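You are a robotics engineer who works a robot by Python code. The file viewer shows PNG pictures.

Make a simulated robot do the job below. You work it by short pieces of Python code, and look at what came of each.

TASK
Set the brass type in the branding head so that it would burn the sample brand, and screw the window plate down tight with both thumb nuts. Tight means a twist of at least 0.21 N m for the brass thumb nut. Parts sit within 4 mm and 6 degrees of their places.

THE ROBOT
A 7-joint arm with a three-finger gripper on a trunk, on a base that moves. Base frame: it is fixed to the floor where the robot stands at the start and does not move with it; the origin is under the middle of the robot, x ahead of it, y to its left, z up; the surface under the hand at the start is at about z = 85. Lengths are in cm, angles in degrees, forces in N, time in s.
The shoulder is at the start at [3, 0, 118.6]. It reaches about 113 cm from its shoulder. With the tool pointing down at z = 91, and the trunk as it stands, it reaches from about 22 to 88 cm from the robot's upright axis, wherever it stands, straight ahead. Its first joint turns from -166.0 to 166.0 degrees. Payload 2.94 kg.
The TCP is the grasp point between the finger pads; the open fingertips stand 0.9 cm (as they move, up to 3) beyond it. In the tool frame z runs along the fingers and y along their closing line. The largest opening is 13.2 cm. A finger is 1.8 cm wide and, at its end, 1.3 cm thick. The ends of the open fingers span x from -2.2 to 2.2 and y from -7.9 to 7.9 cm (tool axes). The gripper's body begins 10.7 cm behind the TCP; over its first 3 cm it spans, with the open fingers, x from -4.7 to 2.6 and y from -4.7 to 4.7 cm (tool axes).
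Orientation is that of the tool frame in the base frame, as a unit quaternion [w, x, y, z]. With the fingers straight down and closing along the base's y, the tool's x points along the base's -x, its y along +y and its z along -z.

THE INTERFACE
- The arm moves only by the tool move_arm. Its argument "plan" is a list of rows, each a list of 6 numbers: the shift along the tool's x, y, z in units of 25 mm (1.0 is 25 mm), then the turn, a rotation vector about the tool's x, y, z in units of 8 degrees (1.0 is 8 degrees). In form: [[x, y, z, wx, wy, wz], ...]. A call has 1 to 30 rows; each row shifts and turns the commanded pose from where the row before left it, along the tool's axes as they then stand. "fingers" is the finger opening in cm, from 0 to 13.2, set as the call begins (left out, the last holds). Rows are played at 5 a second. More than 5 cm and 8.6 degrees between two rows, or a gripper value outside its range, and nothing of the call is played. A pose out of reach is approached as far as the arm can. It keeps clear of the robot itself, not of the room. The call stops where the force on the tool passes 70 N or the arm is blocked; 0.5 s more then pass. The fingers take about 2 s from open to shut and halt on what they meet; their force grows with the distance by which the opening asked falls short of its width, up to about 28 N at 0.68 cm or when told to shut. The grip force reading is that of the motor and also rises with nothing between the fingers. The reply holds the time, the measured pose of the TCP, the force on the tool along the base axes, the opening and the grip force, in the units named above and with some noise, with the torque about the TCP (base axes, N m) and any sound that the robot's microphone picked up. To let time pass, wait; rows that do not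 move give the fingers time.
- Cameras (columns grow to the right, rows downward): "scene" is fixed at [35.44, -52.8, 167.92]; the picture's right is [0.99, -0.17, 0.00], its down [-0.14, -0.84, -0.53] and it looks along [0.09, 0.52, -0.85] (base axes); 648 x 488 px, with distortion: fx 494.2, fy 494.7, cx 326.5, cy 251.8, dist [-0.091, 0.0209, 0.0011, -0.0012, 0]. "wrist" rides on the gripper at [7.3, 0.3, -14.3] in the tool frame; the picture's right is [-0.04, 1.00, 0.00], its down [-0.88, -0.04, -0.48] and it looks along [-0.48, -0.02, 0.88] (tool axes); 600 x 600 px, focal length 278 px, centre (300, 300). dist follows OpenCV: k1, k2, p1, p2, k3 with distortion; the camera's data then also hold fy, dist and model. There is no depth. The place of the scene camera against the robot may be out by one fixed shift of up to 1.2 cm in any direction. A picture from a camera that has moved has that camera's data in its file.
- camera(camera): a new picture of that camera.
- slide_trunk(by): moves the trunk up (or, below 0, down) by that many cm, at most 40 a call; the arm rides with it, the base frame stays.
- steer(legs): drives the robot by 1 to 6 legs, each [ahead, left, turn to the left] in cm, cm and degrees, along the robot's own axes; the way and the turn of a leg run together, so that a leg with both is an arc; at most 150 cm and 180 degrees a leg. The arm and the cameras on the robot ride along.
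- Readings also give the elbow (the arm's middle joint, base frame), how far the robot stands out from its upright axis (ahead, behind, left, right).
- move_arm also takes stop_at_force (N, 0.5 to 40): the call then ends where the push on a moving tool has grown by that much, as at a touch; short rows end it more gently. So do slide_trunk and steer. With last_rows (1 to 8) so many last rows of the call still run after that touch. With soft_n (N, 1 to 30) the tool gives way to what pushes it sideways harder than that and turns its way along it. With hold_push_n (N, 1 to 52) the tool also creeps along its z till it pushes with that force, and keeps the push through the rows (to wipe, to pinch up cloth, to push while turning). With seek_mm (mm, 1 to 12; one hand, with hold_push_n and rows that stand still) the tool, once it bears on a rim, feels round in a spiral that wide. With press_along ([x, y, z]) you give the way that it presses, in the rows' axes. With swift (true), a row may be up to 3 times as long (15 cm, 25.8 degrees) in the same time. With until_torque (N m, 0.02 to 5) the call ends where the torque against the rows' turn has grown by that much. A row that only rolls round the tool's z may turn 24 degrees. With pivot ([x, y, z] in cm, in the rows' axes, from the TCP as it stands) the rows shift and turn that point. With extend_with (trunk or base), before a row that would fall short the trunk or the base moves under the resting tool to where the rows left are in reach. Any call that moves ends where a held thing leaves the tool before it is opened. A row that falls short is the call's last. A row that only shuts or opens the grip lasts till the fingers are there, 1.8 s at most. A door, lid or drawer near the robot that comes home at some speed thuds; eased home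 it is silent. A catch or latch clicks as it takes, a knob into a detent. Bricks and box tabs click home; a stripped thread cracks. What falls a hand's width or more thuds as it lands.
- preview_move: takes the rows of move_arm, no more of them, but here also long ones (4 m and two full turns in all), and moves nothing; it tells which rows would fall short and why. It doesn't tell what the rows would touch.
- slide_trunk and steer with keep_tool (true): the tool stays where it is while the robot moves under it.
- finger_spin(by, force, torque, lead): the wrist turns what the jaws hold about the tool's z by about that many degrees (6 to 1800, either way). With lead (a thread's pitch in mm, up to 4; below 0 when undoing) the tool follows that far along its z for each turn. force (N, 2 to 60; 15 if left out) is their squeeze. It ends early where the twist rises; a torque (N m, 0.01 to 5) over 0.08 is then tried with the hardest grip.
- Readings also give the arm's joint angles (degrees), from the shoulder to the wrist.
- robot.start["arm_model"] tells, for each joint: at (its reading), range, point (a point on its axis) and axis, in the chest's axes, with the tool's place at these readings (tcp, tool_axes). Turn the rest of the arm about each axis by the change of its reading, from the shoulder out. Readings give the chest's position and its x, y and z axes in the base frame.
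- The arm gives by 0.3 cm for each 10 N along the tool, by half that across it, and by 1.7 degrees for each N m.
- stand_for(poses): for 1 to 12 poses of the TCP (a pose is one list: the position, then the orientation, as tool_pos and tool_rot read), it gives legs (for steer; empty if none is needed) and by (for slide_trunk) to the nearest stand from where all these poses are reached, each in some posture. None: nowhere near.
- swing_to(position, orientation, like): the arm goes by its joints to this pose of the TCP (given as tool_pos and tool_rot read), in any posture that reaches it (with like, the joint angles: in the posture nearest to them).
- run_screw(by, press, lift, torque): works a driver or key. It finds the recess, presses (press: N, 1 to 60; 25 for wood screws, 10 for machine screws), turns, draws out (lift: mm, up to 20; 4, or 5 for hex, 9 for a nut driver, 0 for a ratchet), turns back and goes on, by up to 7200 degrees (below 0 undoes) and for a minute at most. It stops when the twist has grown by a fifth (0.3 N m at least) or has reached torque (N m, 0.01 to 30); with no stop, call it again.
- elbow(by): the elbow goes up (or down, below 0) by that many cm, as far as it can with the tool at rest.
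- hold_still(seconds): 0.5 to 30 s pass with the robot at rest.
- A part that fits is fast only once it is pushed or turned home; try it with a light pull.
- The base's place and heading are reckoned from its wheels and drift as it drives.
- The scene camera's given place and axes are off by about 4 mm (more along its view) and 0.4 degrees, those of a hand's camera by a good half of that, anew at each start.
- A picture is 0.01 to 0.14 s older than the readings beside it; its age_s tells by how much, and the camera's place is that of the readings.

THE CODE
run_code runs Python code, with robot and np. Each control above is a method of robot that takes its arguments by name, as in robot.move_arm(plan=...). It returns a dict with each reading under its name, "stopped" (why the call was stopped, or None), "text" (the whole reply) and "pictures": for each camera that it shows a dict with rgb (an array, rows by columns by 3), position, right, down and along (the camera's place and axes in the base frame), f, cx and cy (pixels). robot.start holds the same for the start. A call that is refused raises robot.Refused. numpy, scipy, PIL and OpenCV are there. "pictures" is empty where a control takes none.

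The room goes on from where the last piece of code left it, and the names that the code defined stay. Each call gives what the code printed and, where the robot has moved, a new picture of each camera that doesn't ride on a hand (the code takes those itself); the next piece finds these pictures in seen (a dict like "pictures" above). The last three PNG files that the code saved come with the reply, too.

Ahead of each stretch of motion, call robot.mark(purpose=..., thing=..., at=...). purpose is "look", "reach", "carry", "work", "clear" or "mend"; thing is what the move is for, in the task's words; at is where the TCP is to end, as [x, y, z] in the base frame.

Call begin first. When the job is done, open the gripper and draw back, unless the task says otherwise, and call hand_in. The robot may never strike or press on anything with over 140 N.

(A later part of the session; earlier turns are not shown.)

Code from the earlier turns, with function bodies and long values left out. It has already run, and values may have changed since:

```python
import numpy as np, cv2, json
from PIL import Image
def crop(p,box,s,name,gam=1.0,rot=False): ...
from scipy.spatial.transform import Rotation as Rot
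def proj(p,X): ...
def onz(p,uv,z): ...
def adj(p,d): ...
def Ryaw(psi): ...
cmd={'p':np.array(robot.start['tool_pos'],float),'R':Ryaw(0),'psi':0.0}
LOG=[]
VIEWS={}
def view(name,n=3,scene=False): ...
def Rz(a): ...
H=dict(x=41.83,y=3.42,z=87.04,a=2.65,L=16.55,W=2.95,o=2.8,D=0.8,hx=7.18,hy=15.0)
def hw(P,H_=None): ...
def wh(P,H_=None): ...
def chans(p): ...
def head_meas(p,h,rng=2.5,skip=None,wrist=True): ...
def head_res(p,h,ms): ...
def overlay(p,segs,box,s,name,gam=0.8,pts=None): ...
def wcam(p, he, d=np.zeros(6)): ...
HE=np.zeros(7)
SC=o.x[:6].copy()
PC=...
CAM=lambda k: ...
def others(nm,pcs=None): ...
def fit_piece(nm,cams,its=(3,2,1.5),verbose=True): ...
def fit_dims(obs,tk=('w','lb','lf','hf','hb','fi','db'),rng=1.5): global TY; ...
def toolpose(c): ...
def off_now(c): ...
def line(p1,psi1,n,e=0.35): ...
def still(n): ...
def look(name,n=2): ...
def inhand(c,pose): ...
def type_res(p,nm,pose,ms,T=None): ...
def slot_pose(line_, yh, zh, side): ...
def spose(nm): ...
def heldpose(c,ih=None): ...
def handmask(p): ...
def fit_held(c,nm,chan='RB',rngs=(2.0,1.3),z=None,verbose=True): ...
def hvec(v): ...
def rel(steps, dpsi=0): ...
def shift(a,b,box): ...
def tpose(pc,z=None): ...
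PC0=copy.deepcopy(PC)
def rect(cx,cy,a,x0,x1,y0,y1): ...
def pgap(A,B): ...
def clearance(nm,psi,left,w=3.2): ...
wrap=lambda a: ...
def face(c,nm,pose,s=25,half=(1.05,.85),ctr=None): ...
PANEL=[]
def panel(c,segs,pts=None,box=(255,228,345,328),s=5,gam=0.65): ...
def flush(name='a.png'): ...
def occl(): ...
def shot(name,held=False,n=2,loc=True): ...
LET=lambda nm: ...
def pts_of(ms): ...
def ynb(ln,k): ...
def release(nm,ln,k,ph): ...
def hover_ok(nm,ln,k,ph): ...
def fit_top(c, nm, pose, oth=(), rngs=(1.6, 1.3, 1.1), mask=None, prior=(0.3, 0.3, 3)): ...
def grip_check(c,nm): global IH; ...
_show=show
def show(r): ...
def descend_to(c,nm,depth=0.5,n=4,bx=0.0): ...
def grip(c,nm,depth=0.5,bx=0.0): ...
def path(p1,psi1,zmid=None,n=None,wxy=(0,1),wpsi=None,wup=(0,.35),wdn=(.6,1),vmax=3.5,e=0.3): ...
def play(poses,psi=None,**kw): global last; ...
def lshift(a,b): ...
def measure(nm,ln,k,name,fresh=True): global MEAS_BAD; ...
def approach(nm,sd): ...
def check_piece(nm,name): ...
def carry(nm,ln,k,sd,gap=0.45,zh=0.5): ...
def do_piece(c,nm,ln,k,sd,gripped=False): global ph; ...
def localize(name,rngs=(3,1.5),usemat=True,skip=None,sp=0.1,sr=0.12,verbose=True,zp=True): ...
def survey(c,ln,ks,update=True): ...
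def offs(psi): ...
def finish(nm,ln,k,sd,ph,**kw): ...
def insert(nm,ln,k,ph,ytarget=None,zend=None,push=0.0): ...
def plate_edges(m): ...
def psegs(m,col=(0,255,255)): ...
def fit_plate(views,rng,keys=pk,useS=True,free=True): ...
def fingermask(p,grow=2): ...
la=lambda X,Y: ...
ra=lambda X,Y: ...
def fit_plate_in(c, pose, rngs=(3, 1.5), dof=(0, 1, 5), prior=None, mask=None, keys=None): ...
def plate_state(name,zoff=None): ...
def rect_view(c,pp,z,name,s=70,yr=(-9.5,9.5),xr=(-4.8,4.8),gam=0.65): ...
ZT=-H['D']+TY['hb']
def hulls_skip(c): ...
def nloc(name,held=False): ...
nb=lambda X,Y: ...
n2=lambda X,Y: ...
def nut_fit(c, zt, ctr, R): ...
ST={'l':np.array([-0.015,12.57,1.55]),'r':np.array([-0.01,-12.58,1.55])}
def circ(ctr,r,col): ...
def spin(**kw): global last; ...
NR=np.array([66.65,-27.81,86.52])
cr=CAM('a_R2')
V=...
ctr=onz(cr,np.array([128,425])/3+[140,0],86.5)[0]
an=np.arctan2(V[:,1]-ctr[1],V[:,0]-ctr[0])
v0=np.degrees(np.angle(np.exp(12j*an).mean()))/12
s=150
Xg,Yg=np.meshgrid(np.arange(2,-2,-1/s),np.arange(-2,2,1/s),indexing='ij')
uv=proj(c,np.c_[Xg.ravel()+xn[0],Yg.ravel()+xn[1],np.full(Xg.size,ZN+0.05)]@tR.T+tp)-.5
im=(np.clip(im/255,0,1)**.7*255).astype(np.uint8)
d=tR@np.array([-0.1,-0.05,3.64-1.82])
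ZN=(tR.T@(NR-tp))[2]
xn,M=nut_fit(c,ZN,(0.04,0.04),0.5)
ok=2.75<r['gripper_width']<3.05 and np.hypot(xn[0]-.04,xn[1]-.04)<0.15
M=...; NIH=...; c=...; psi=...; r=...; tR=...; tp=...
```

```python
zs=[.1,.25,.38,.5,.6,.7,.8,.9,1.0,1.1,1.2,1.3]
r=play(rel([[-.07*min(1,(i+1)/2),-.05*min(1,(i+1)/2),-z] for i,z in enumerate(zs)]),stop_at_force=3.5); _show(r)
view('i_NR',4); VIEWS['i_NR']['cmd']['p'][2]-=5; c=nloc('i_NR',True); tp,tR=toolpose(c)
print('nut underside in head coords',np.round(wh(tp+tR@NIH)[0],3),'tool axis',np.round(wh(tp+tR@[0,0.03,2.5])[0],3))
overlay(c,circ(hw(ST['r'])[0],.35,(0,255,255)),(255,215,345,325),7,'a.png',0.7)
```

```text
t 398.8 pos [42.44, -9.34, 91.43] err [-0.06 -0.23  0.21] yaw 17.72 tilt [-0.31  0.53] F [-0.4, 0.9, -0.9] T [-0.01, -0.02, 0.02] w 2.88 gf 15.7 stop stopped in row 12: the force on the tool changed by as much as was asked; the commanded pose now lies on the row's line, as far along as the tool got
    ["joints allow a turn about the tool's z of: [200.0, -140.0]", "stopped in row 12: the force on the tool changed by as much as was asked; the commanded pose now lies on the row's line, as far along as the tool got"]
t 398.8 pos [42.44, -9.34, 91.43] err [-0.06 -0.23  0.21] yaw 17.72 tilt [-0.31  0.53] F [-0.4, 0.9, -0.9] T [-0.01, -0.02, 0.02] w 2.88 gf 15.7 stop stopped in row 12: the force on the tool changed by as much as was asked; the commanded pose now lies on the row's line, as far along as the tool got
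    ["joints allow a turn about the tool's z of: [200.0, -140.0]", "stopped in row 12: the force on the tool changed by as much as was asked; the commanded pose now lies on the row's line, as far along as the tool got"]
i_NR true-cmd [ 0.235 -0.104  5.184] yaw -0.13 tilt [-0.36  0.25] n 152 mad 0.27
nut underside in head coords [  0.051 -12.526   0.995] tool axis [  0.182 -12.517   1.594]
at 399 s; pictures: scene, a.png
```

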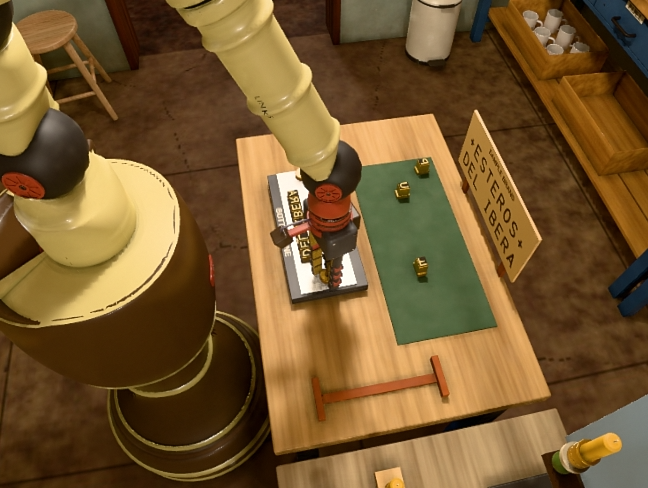

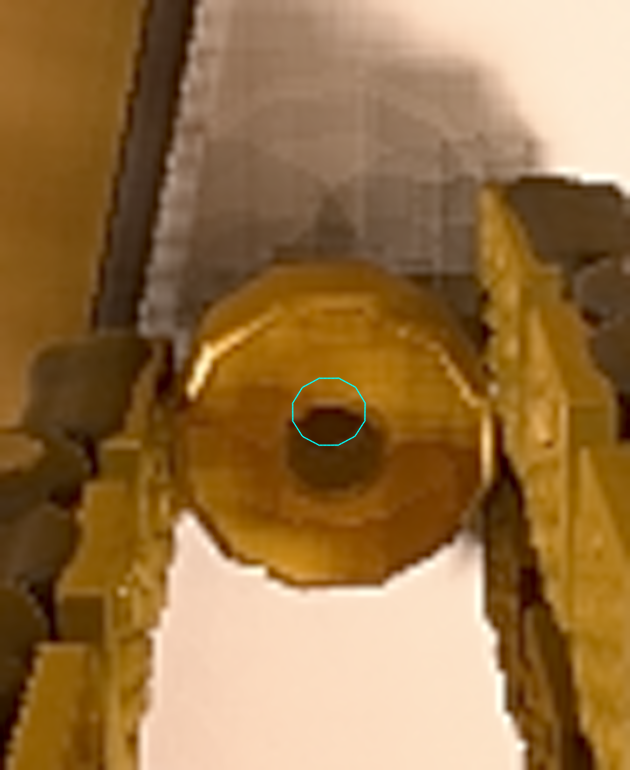

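```python
robot.mark(purpose='work',thing='right brass thumb nut',at=[42.5,-9.3,90.8])
r=spin(by=1800,force=15,torque=0.3,lead=1.5)
view('s1_NR',4,True); c=nloc('s1_NR',True)
crop(c,(235,205,365,335),6,'a.png',0.7); crop(VIEWS['s1_NR']['scene'],(298,245,358,305),11,'b.png',0.8)
```

```text
t 459.1 pos [42.37, -9.28, 90.98] err [-0.02 -0.23 -0.06] yaw -162.64 tilt [ 0.02 -0.11] F [-0.1, 0.7, -0.4] T [0.0, 0.01, 0.0] w 4.38 gf 0.1 stop None
    ['mean force: [0.05, -0.58, -0.8]', 'fingers rolled: 1080.0', 'strokes: 7']
joints [13.4, 3.0, 41.3, 112.1, 0.0, 23.4, 149.2]
s1_NR true-cmd [ 0.118 -0.09   0.096] yaw -0.08 tilt [-0.04 -0.05] n 138 mad 0.10
at 459 s; pictures: scene, a.png, b.png
```

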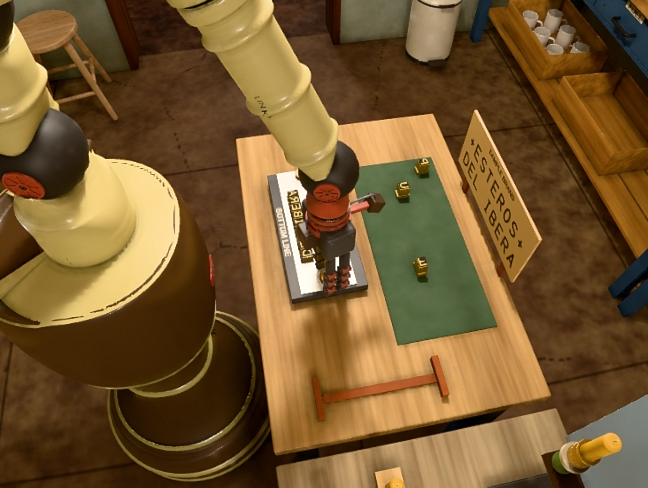

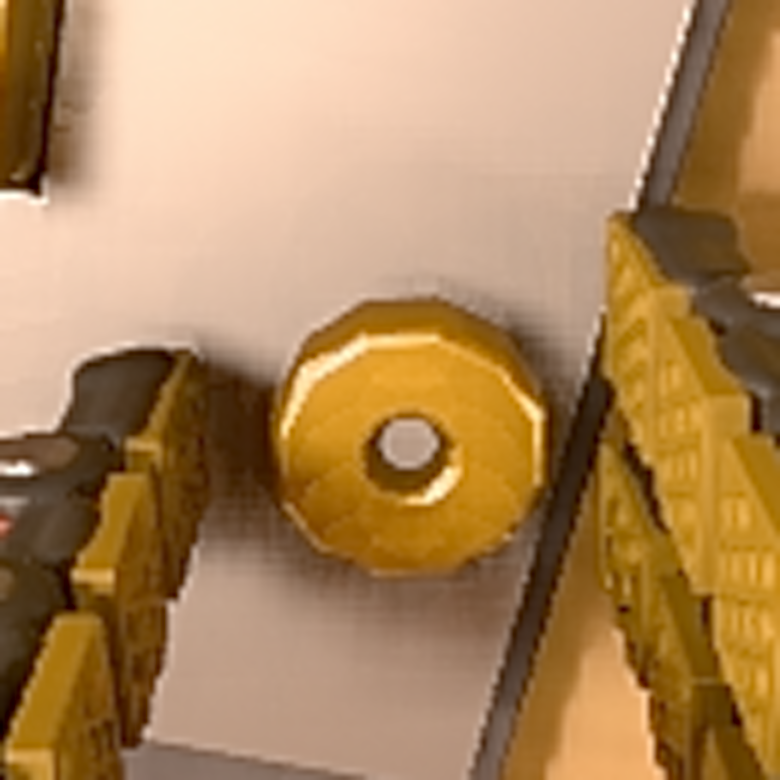

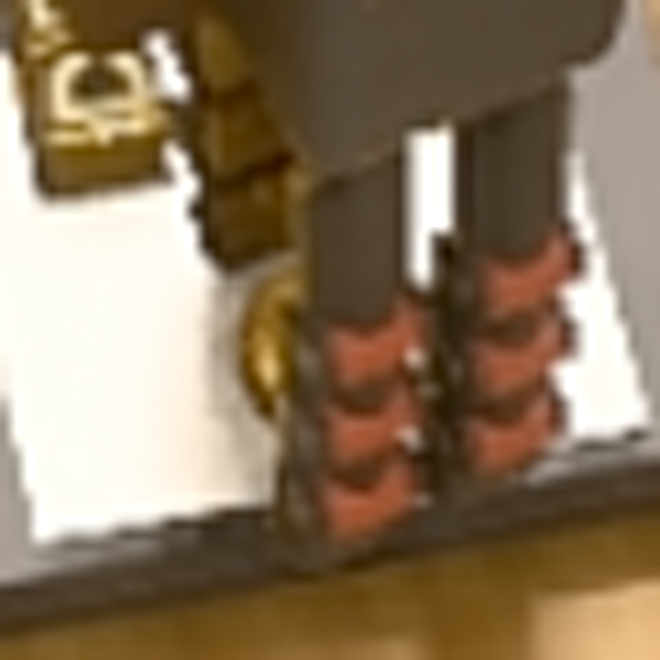

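```python
r=spin(by=720,force=15,torque=0.3,lead=1.5)
view('s2_NR',4,True); c=nloc('s2_NR',True)
crop(c,(235,205,365,335),6,'a.png',0.7)
```

```text
t 500.7 pos [42.2, -9.27, 90.81] err [-0.02 -0.23 -0.06] yaw -7.11 tilt [-0.32  0.36] F [-0.2, 0.2, 0.2] T [0.0, 0.0, -0.02] w 4.38 gf 0.0 stop the twist at the wrist rose to the torque asked for
    ['mean force: [0.77, -0.32, -0.23]', 'fingers rolled: 364.0', 'strokes: 5', 'stopped: the twist at the wrist rose to the torque asked for']
joints [13.6, 2.5, 42.8, 111.0, 0.4, 23.9, -7.0]
s2_NR true-cmd [ 0.164 -0.18   0.081] yaw 0.01 tilt [-0.17  0.17] n 121 mad 0.14
at 501 s; pictures: scene, a.png
```

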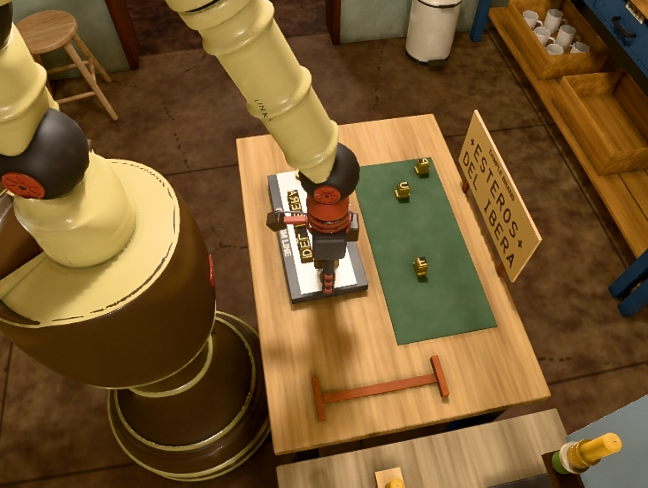

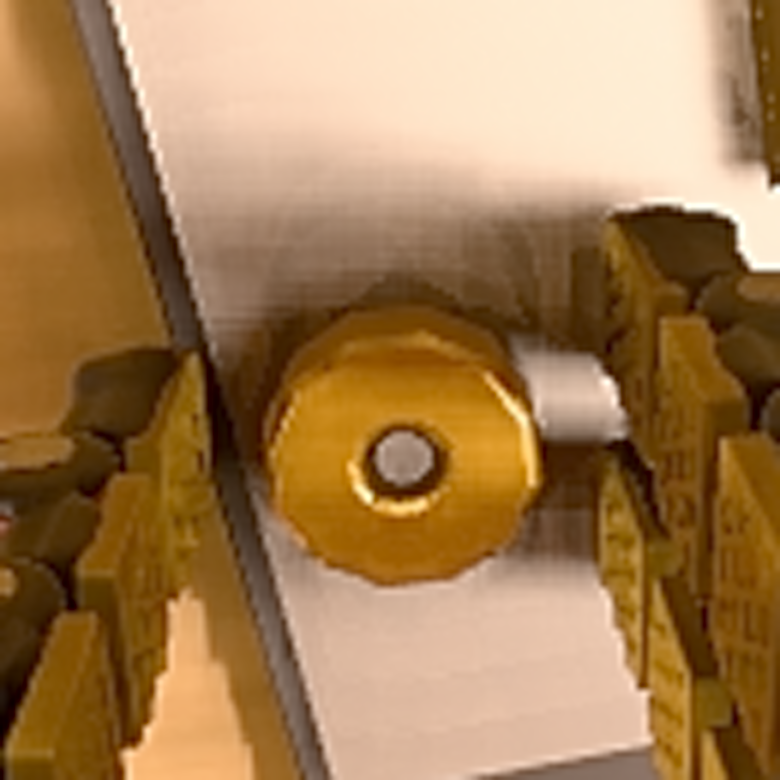

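```python
robot.mark(purpose='clear',thing='right brass thumb nut',at=[49,0,108])
play([(cmd['p']+[0,0,z],Ryaw(cmd['psi'])) for z in(.6,1.8,3.4,4.8,5.6)],psi=cmd['psi'])
r=play(path([49,1,108],0),psi=0,fingers=13.2); _show(r)
v=view('end',5,True); chans(v); v['occl']=occl(); v['skip']=lambda uv,P,k:np.full(len(uv),k[0]!='O')
c=localize('end',zp=False)
raw=rect_view(c,None,ZT+0.15,None,s=48,yr=(-16,16),xr=(-8,8))
im=(np.clip(raw/255,0,1)**0.9*255).astype(np.uint8)
Image.fromarray(np.vstack([im,im[:,::-1]])).save('a.png')
crop(v['scene'],(235,130,515,440),4,'b.png',0.9)
pp,M=fit_plate_in(c,(hw([0,0.04,0.4])[0],Rz(H['a'])),prior=[.2,.2,.1,1,1,.5],keys=['O+x','O-x','O+y','O-y'])
print('plate top',np.round(wh(pp[0])[0],3),np.round(Rot.from_matrix(Rz(H['a']).T@pp[1]).as_rotvec(degrees=True),2))
for nm in('P','U','F'):
    old=np.array(PC0[nm]); fit_piece(nm,[c,adj(v['scene'],SC)],verbose=False); print(nm,'moved',np.round(np.array(PC[nm])-old,2))
print([ (round(l['time_s']),[x for x in l['text'].split('\n') if any(w in x for w in('sound','thud','click','crack','heard'))]) for l in LOG if any(w in l['text'] for w in('sound','thud','click','crack','heard'))])
```

```text
t 502.2 F [-0.2, 0.3, 0.0] w 4.38 gf 0.1
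t 504.8 F [-0.1, -0.3, -0.4] w 13.2 gf 0.1
t 504.8 pos [49.21, 0.66, 107.72] err [ 0.21 -0.34 -0.28] yaw 0.00 tilt [-0.34  0.11] F [-0.1, -0.3, -0.4] T [0.0, 0.01, -0.01] w 13.2 gf 0.1 stop None
    ["joints allow a turn about the tool's z of: [170.0, -170.0]"]
end true-cmd [ 0.417 -0.232 -0.261] yaw -0.17 tilt [-0.35 -0.19] n 384 mad 0.15
plate fit [-0.043 -0.016 -0.018  0.804 -0.212 -0.227] {'O+x': (72, 0.39), 'O-x': (72, 0.29), 'O+y': (26, -0.12), 'O-y': (26, -0.14)}
plate top [-0.043  0.024  0.382] [ 0.8  -0.21 -0.23]
P moved [ 0.03  0.04 -2.49]
U moved [ 0.02  0.06 -0.9 ]
F moved [-0.02 -0.02  0.15]
[]
at 505 s; pictures: scene, a.png, b.png
```

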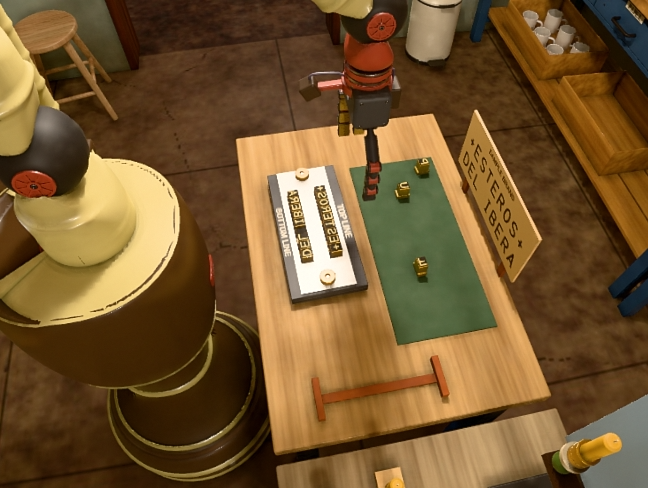

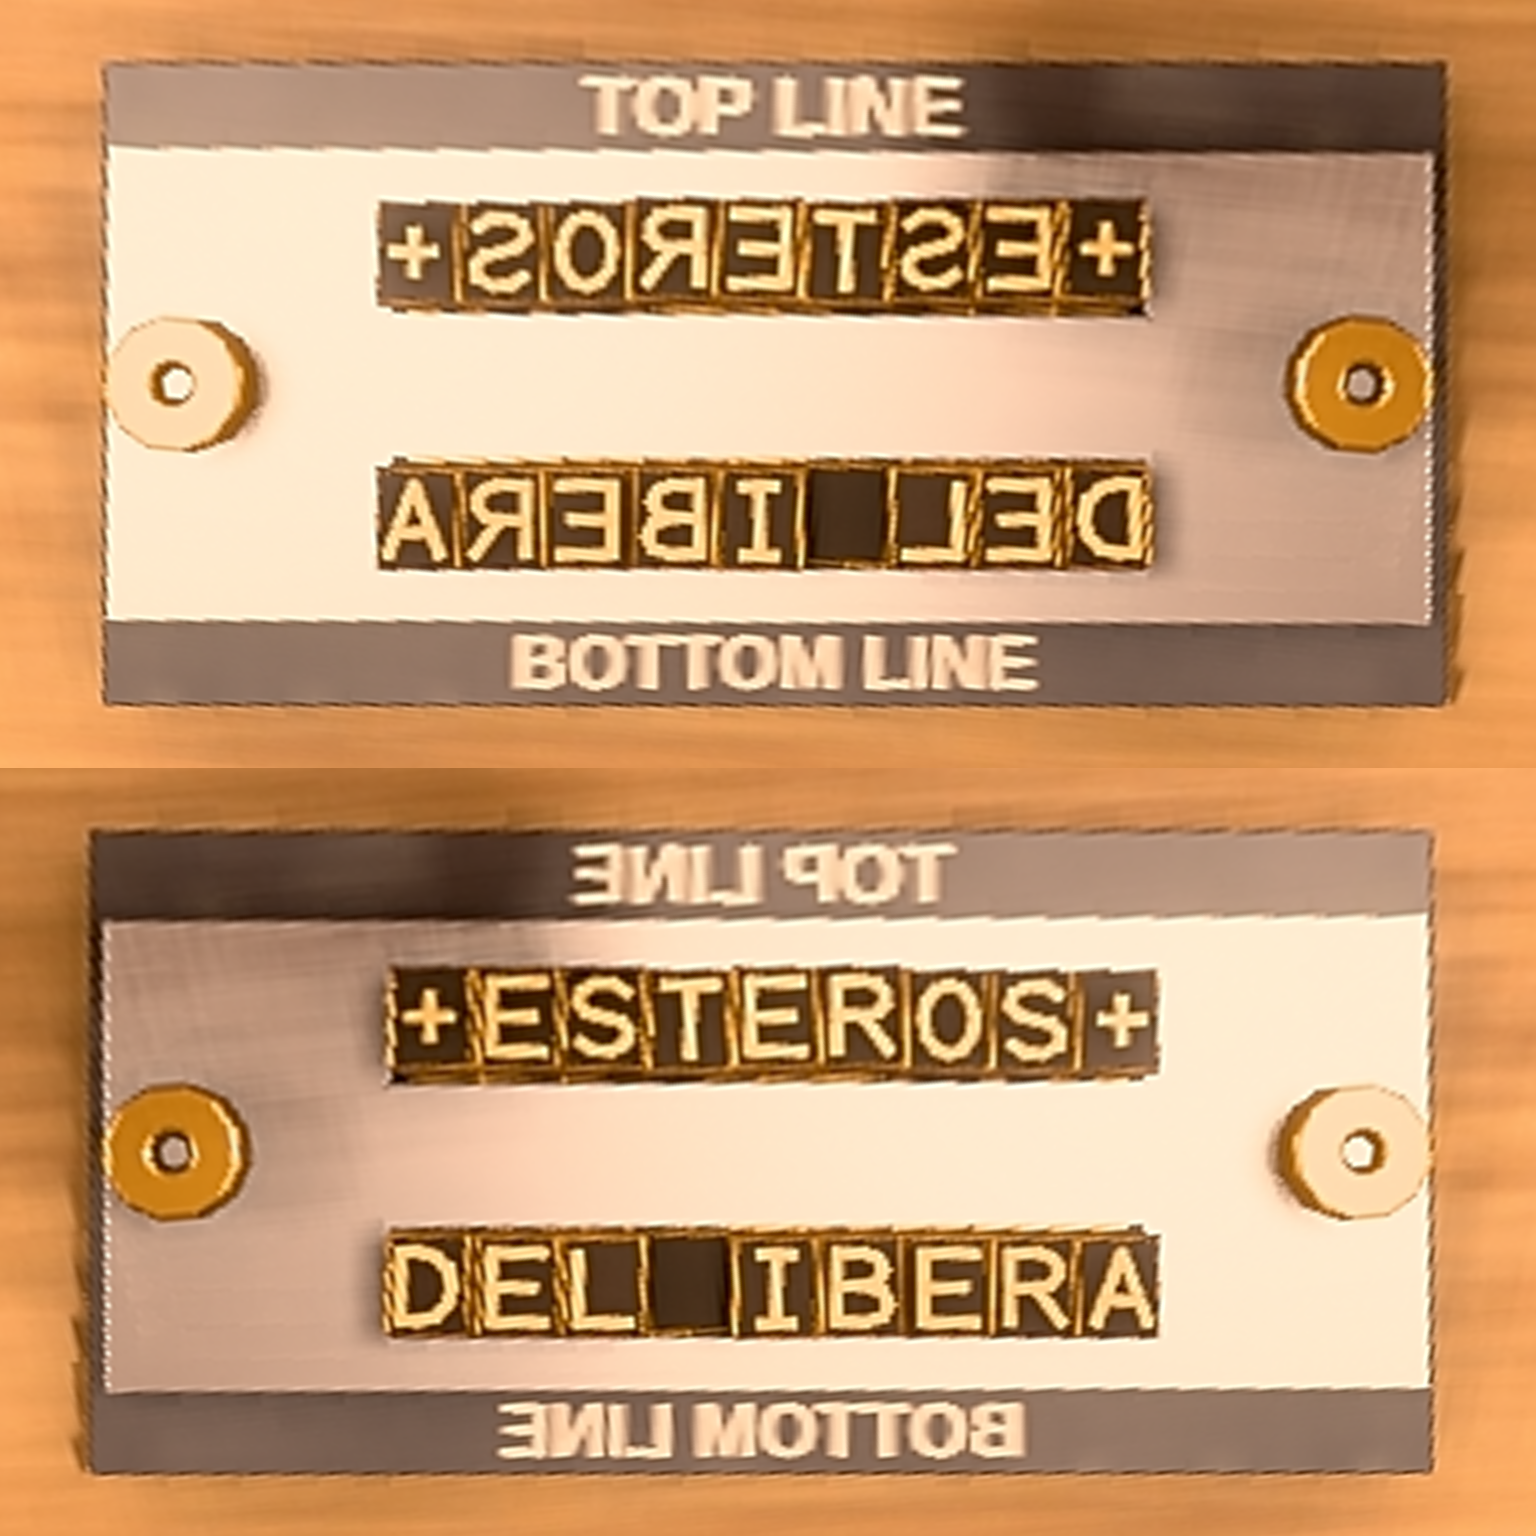

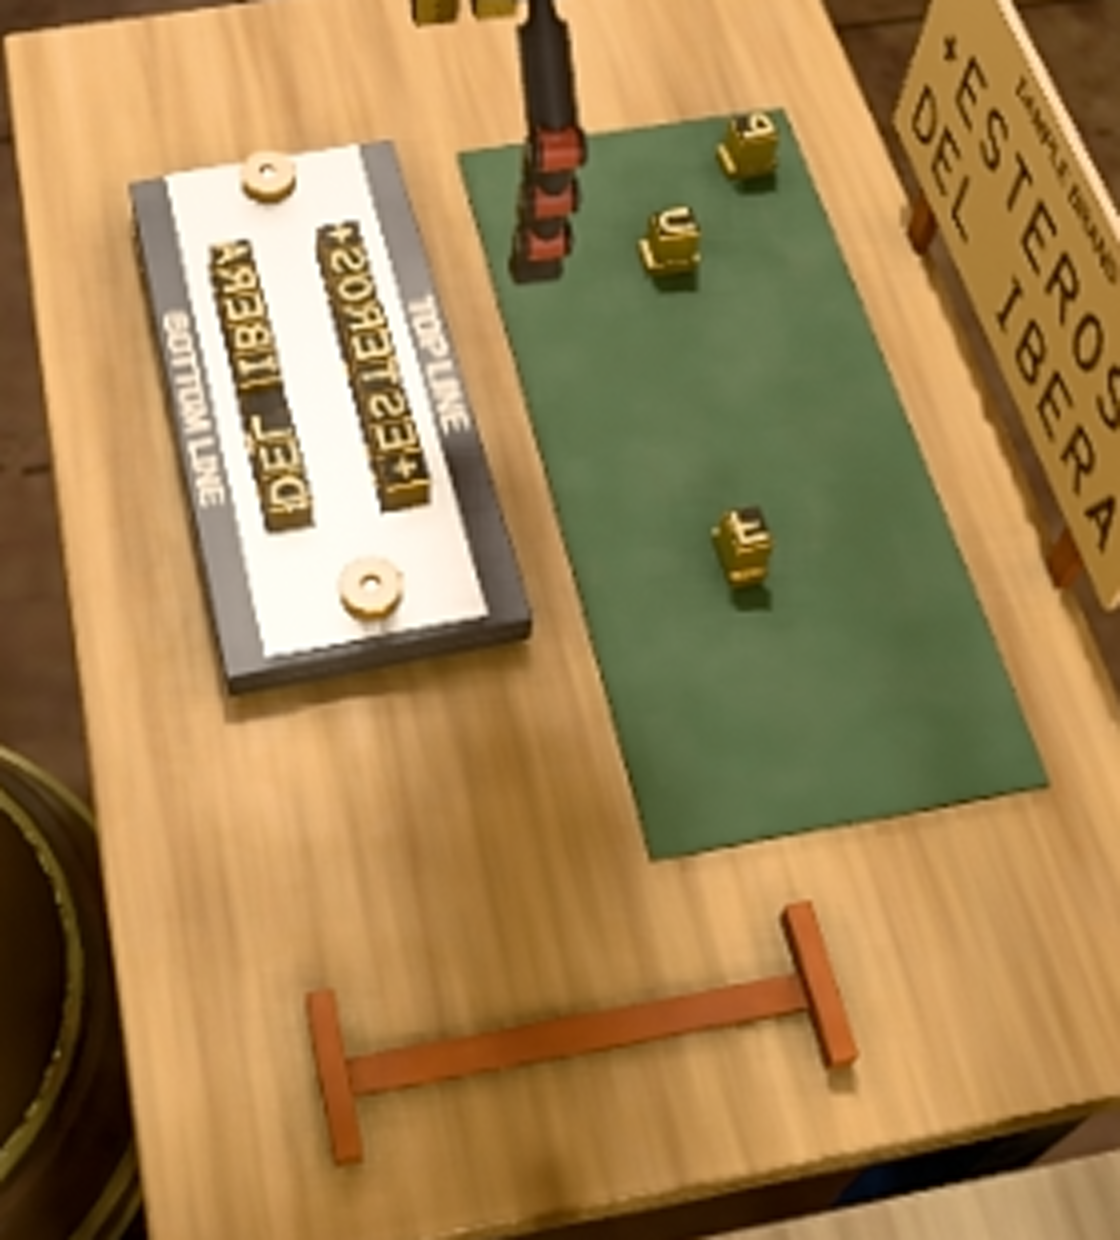

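Request:
hand_in()

```text
Handed in.
```

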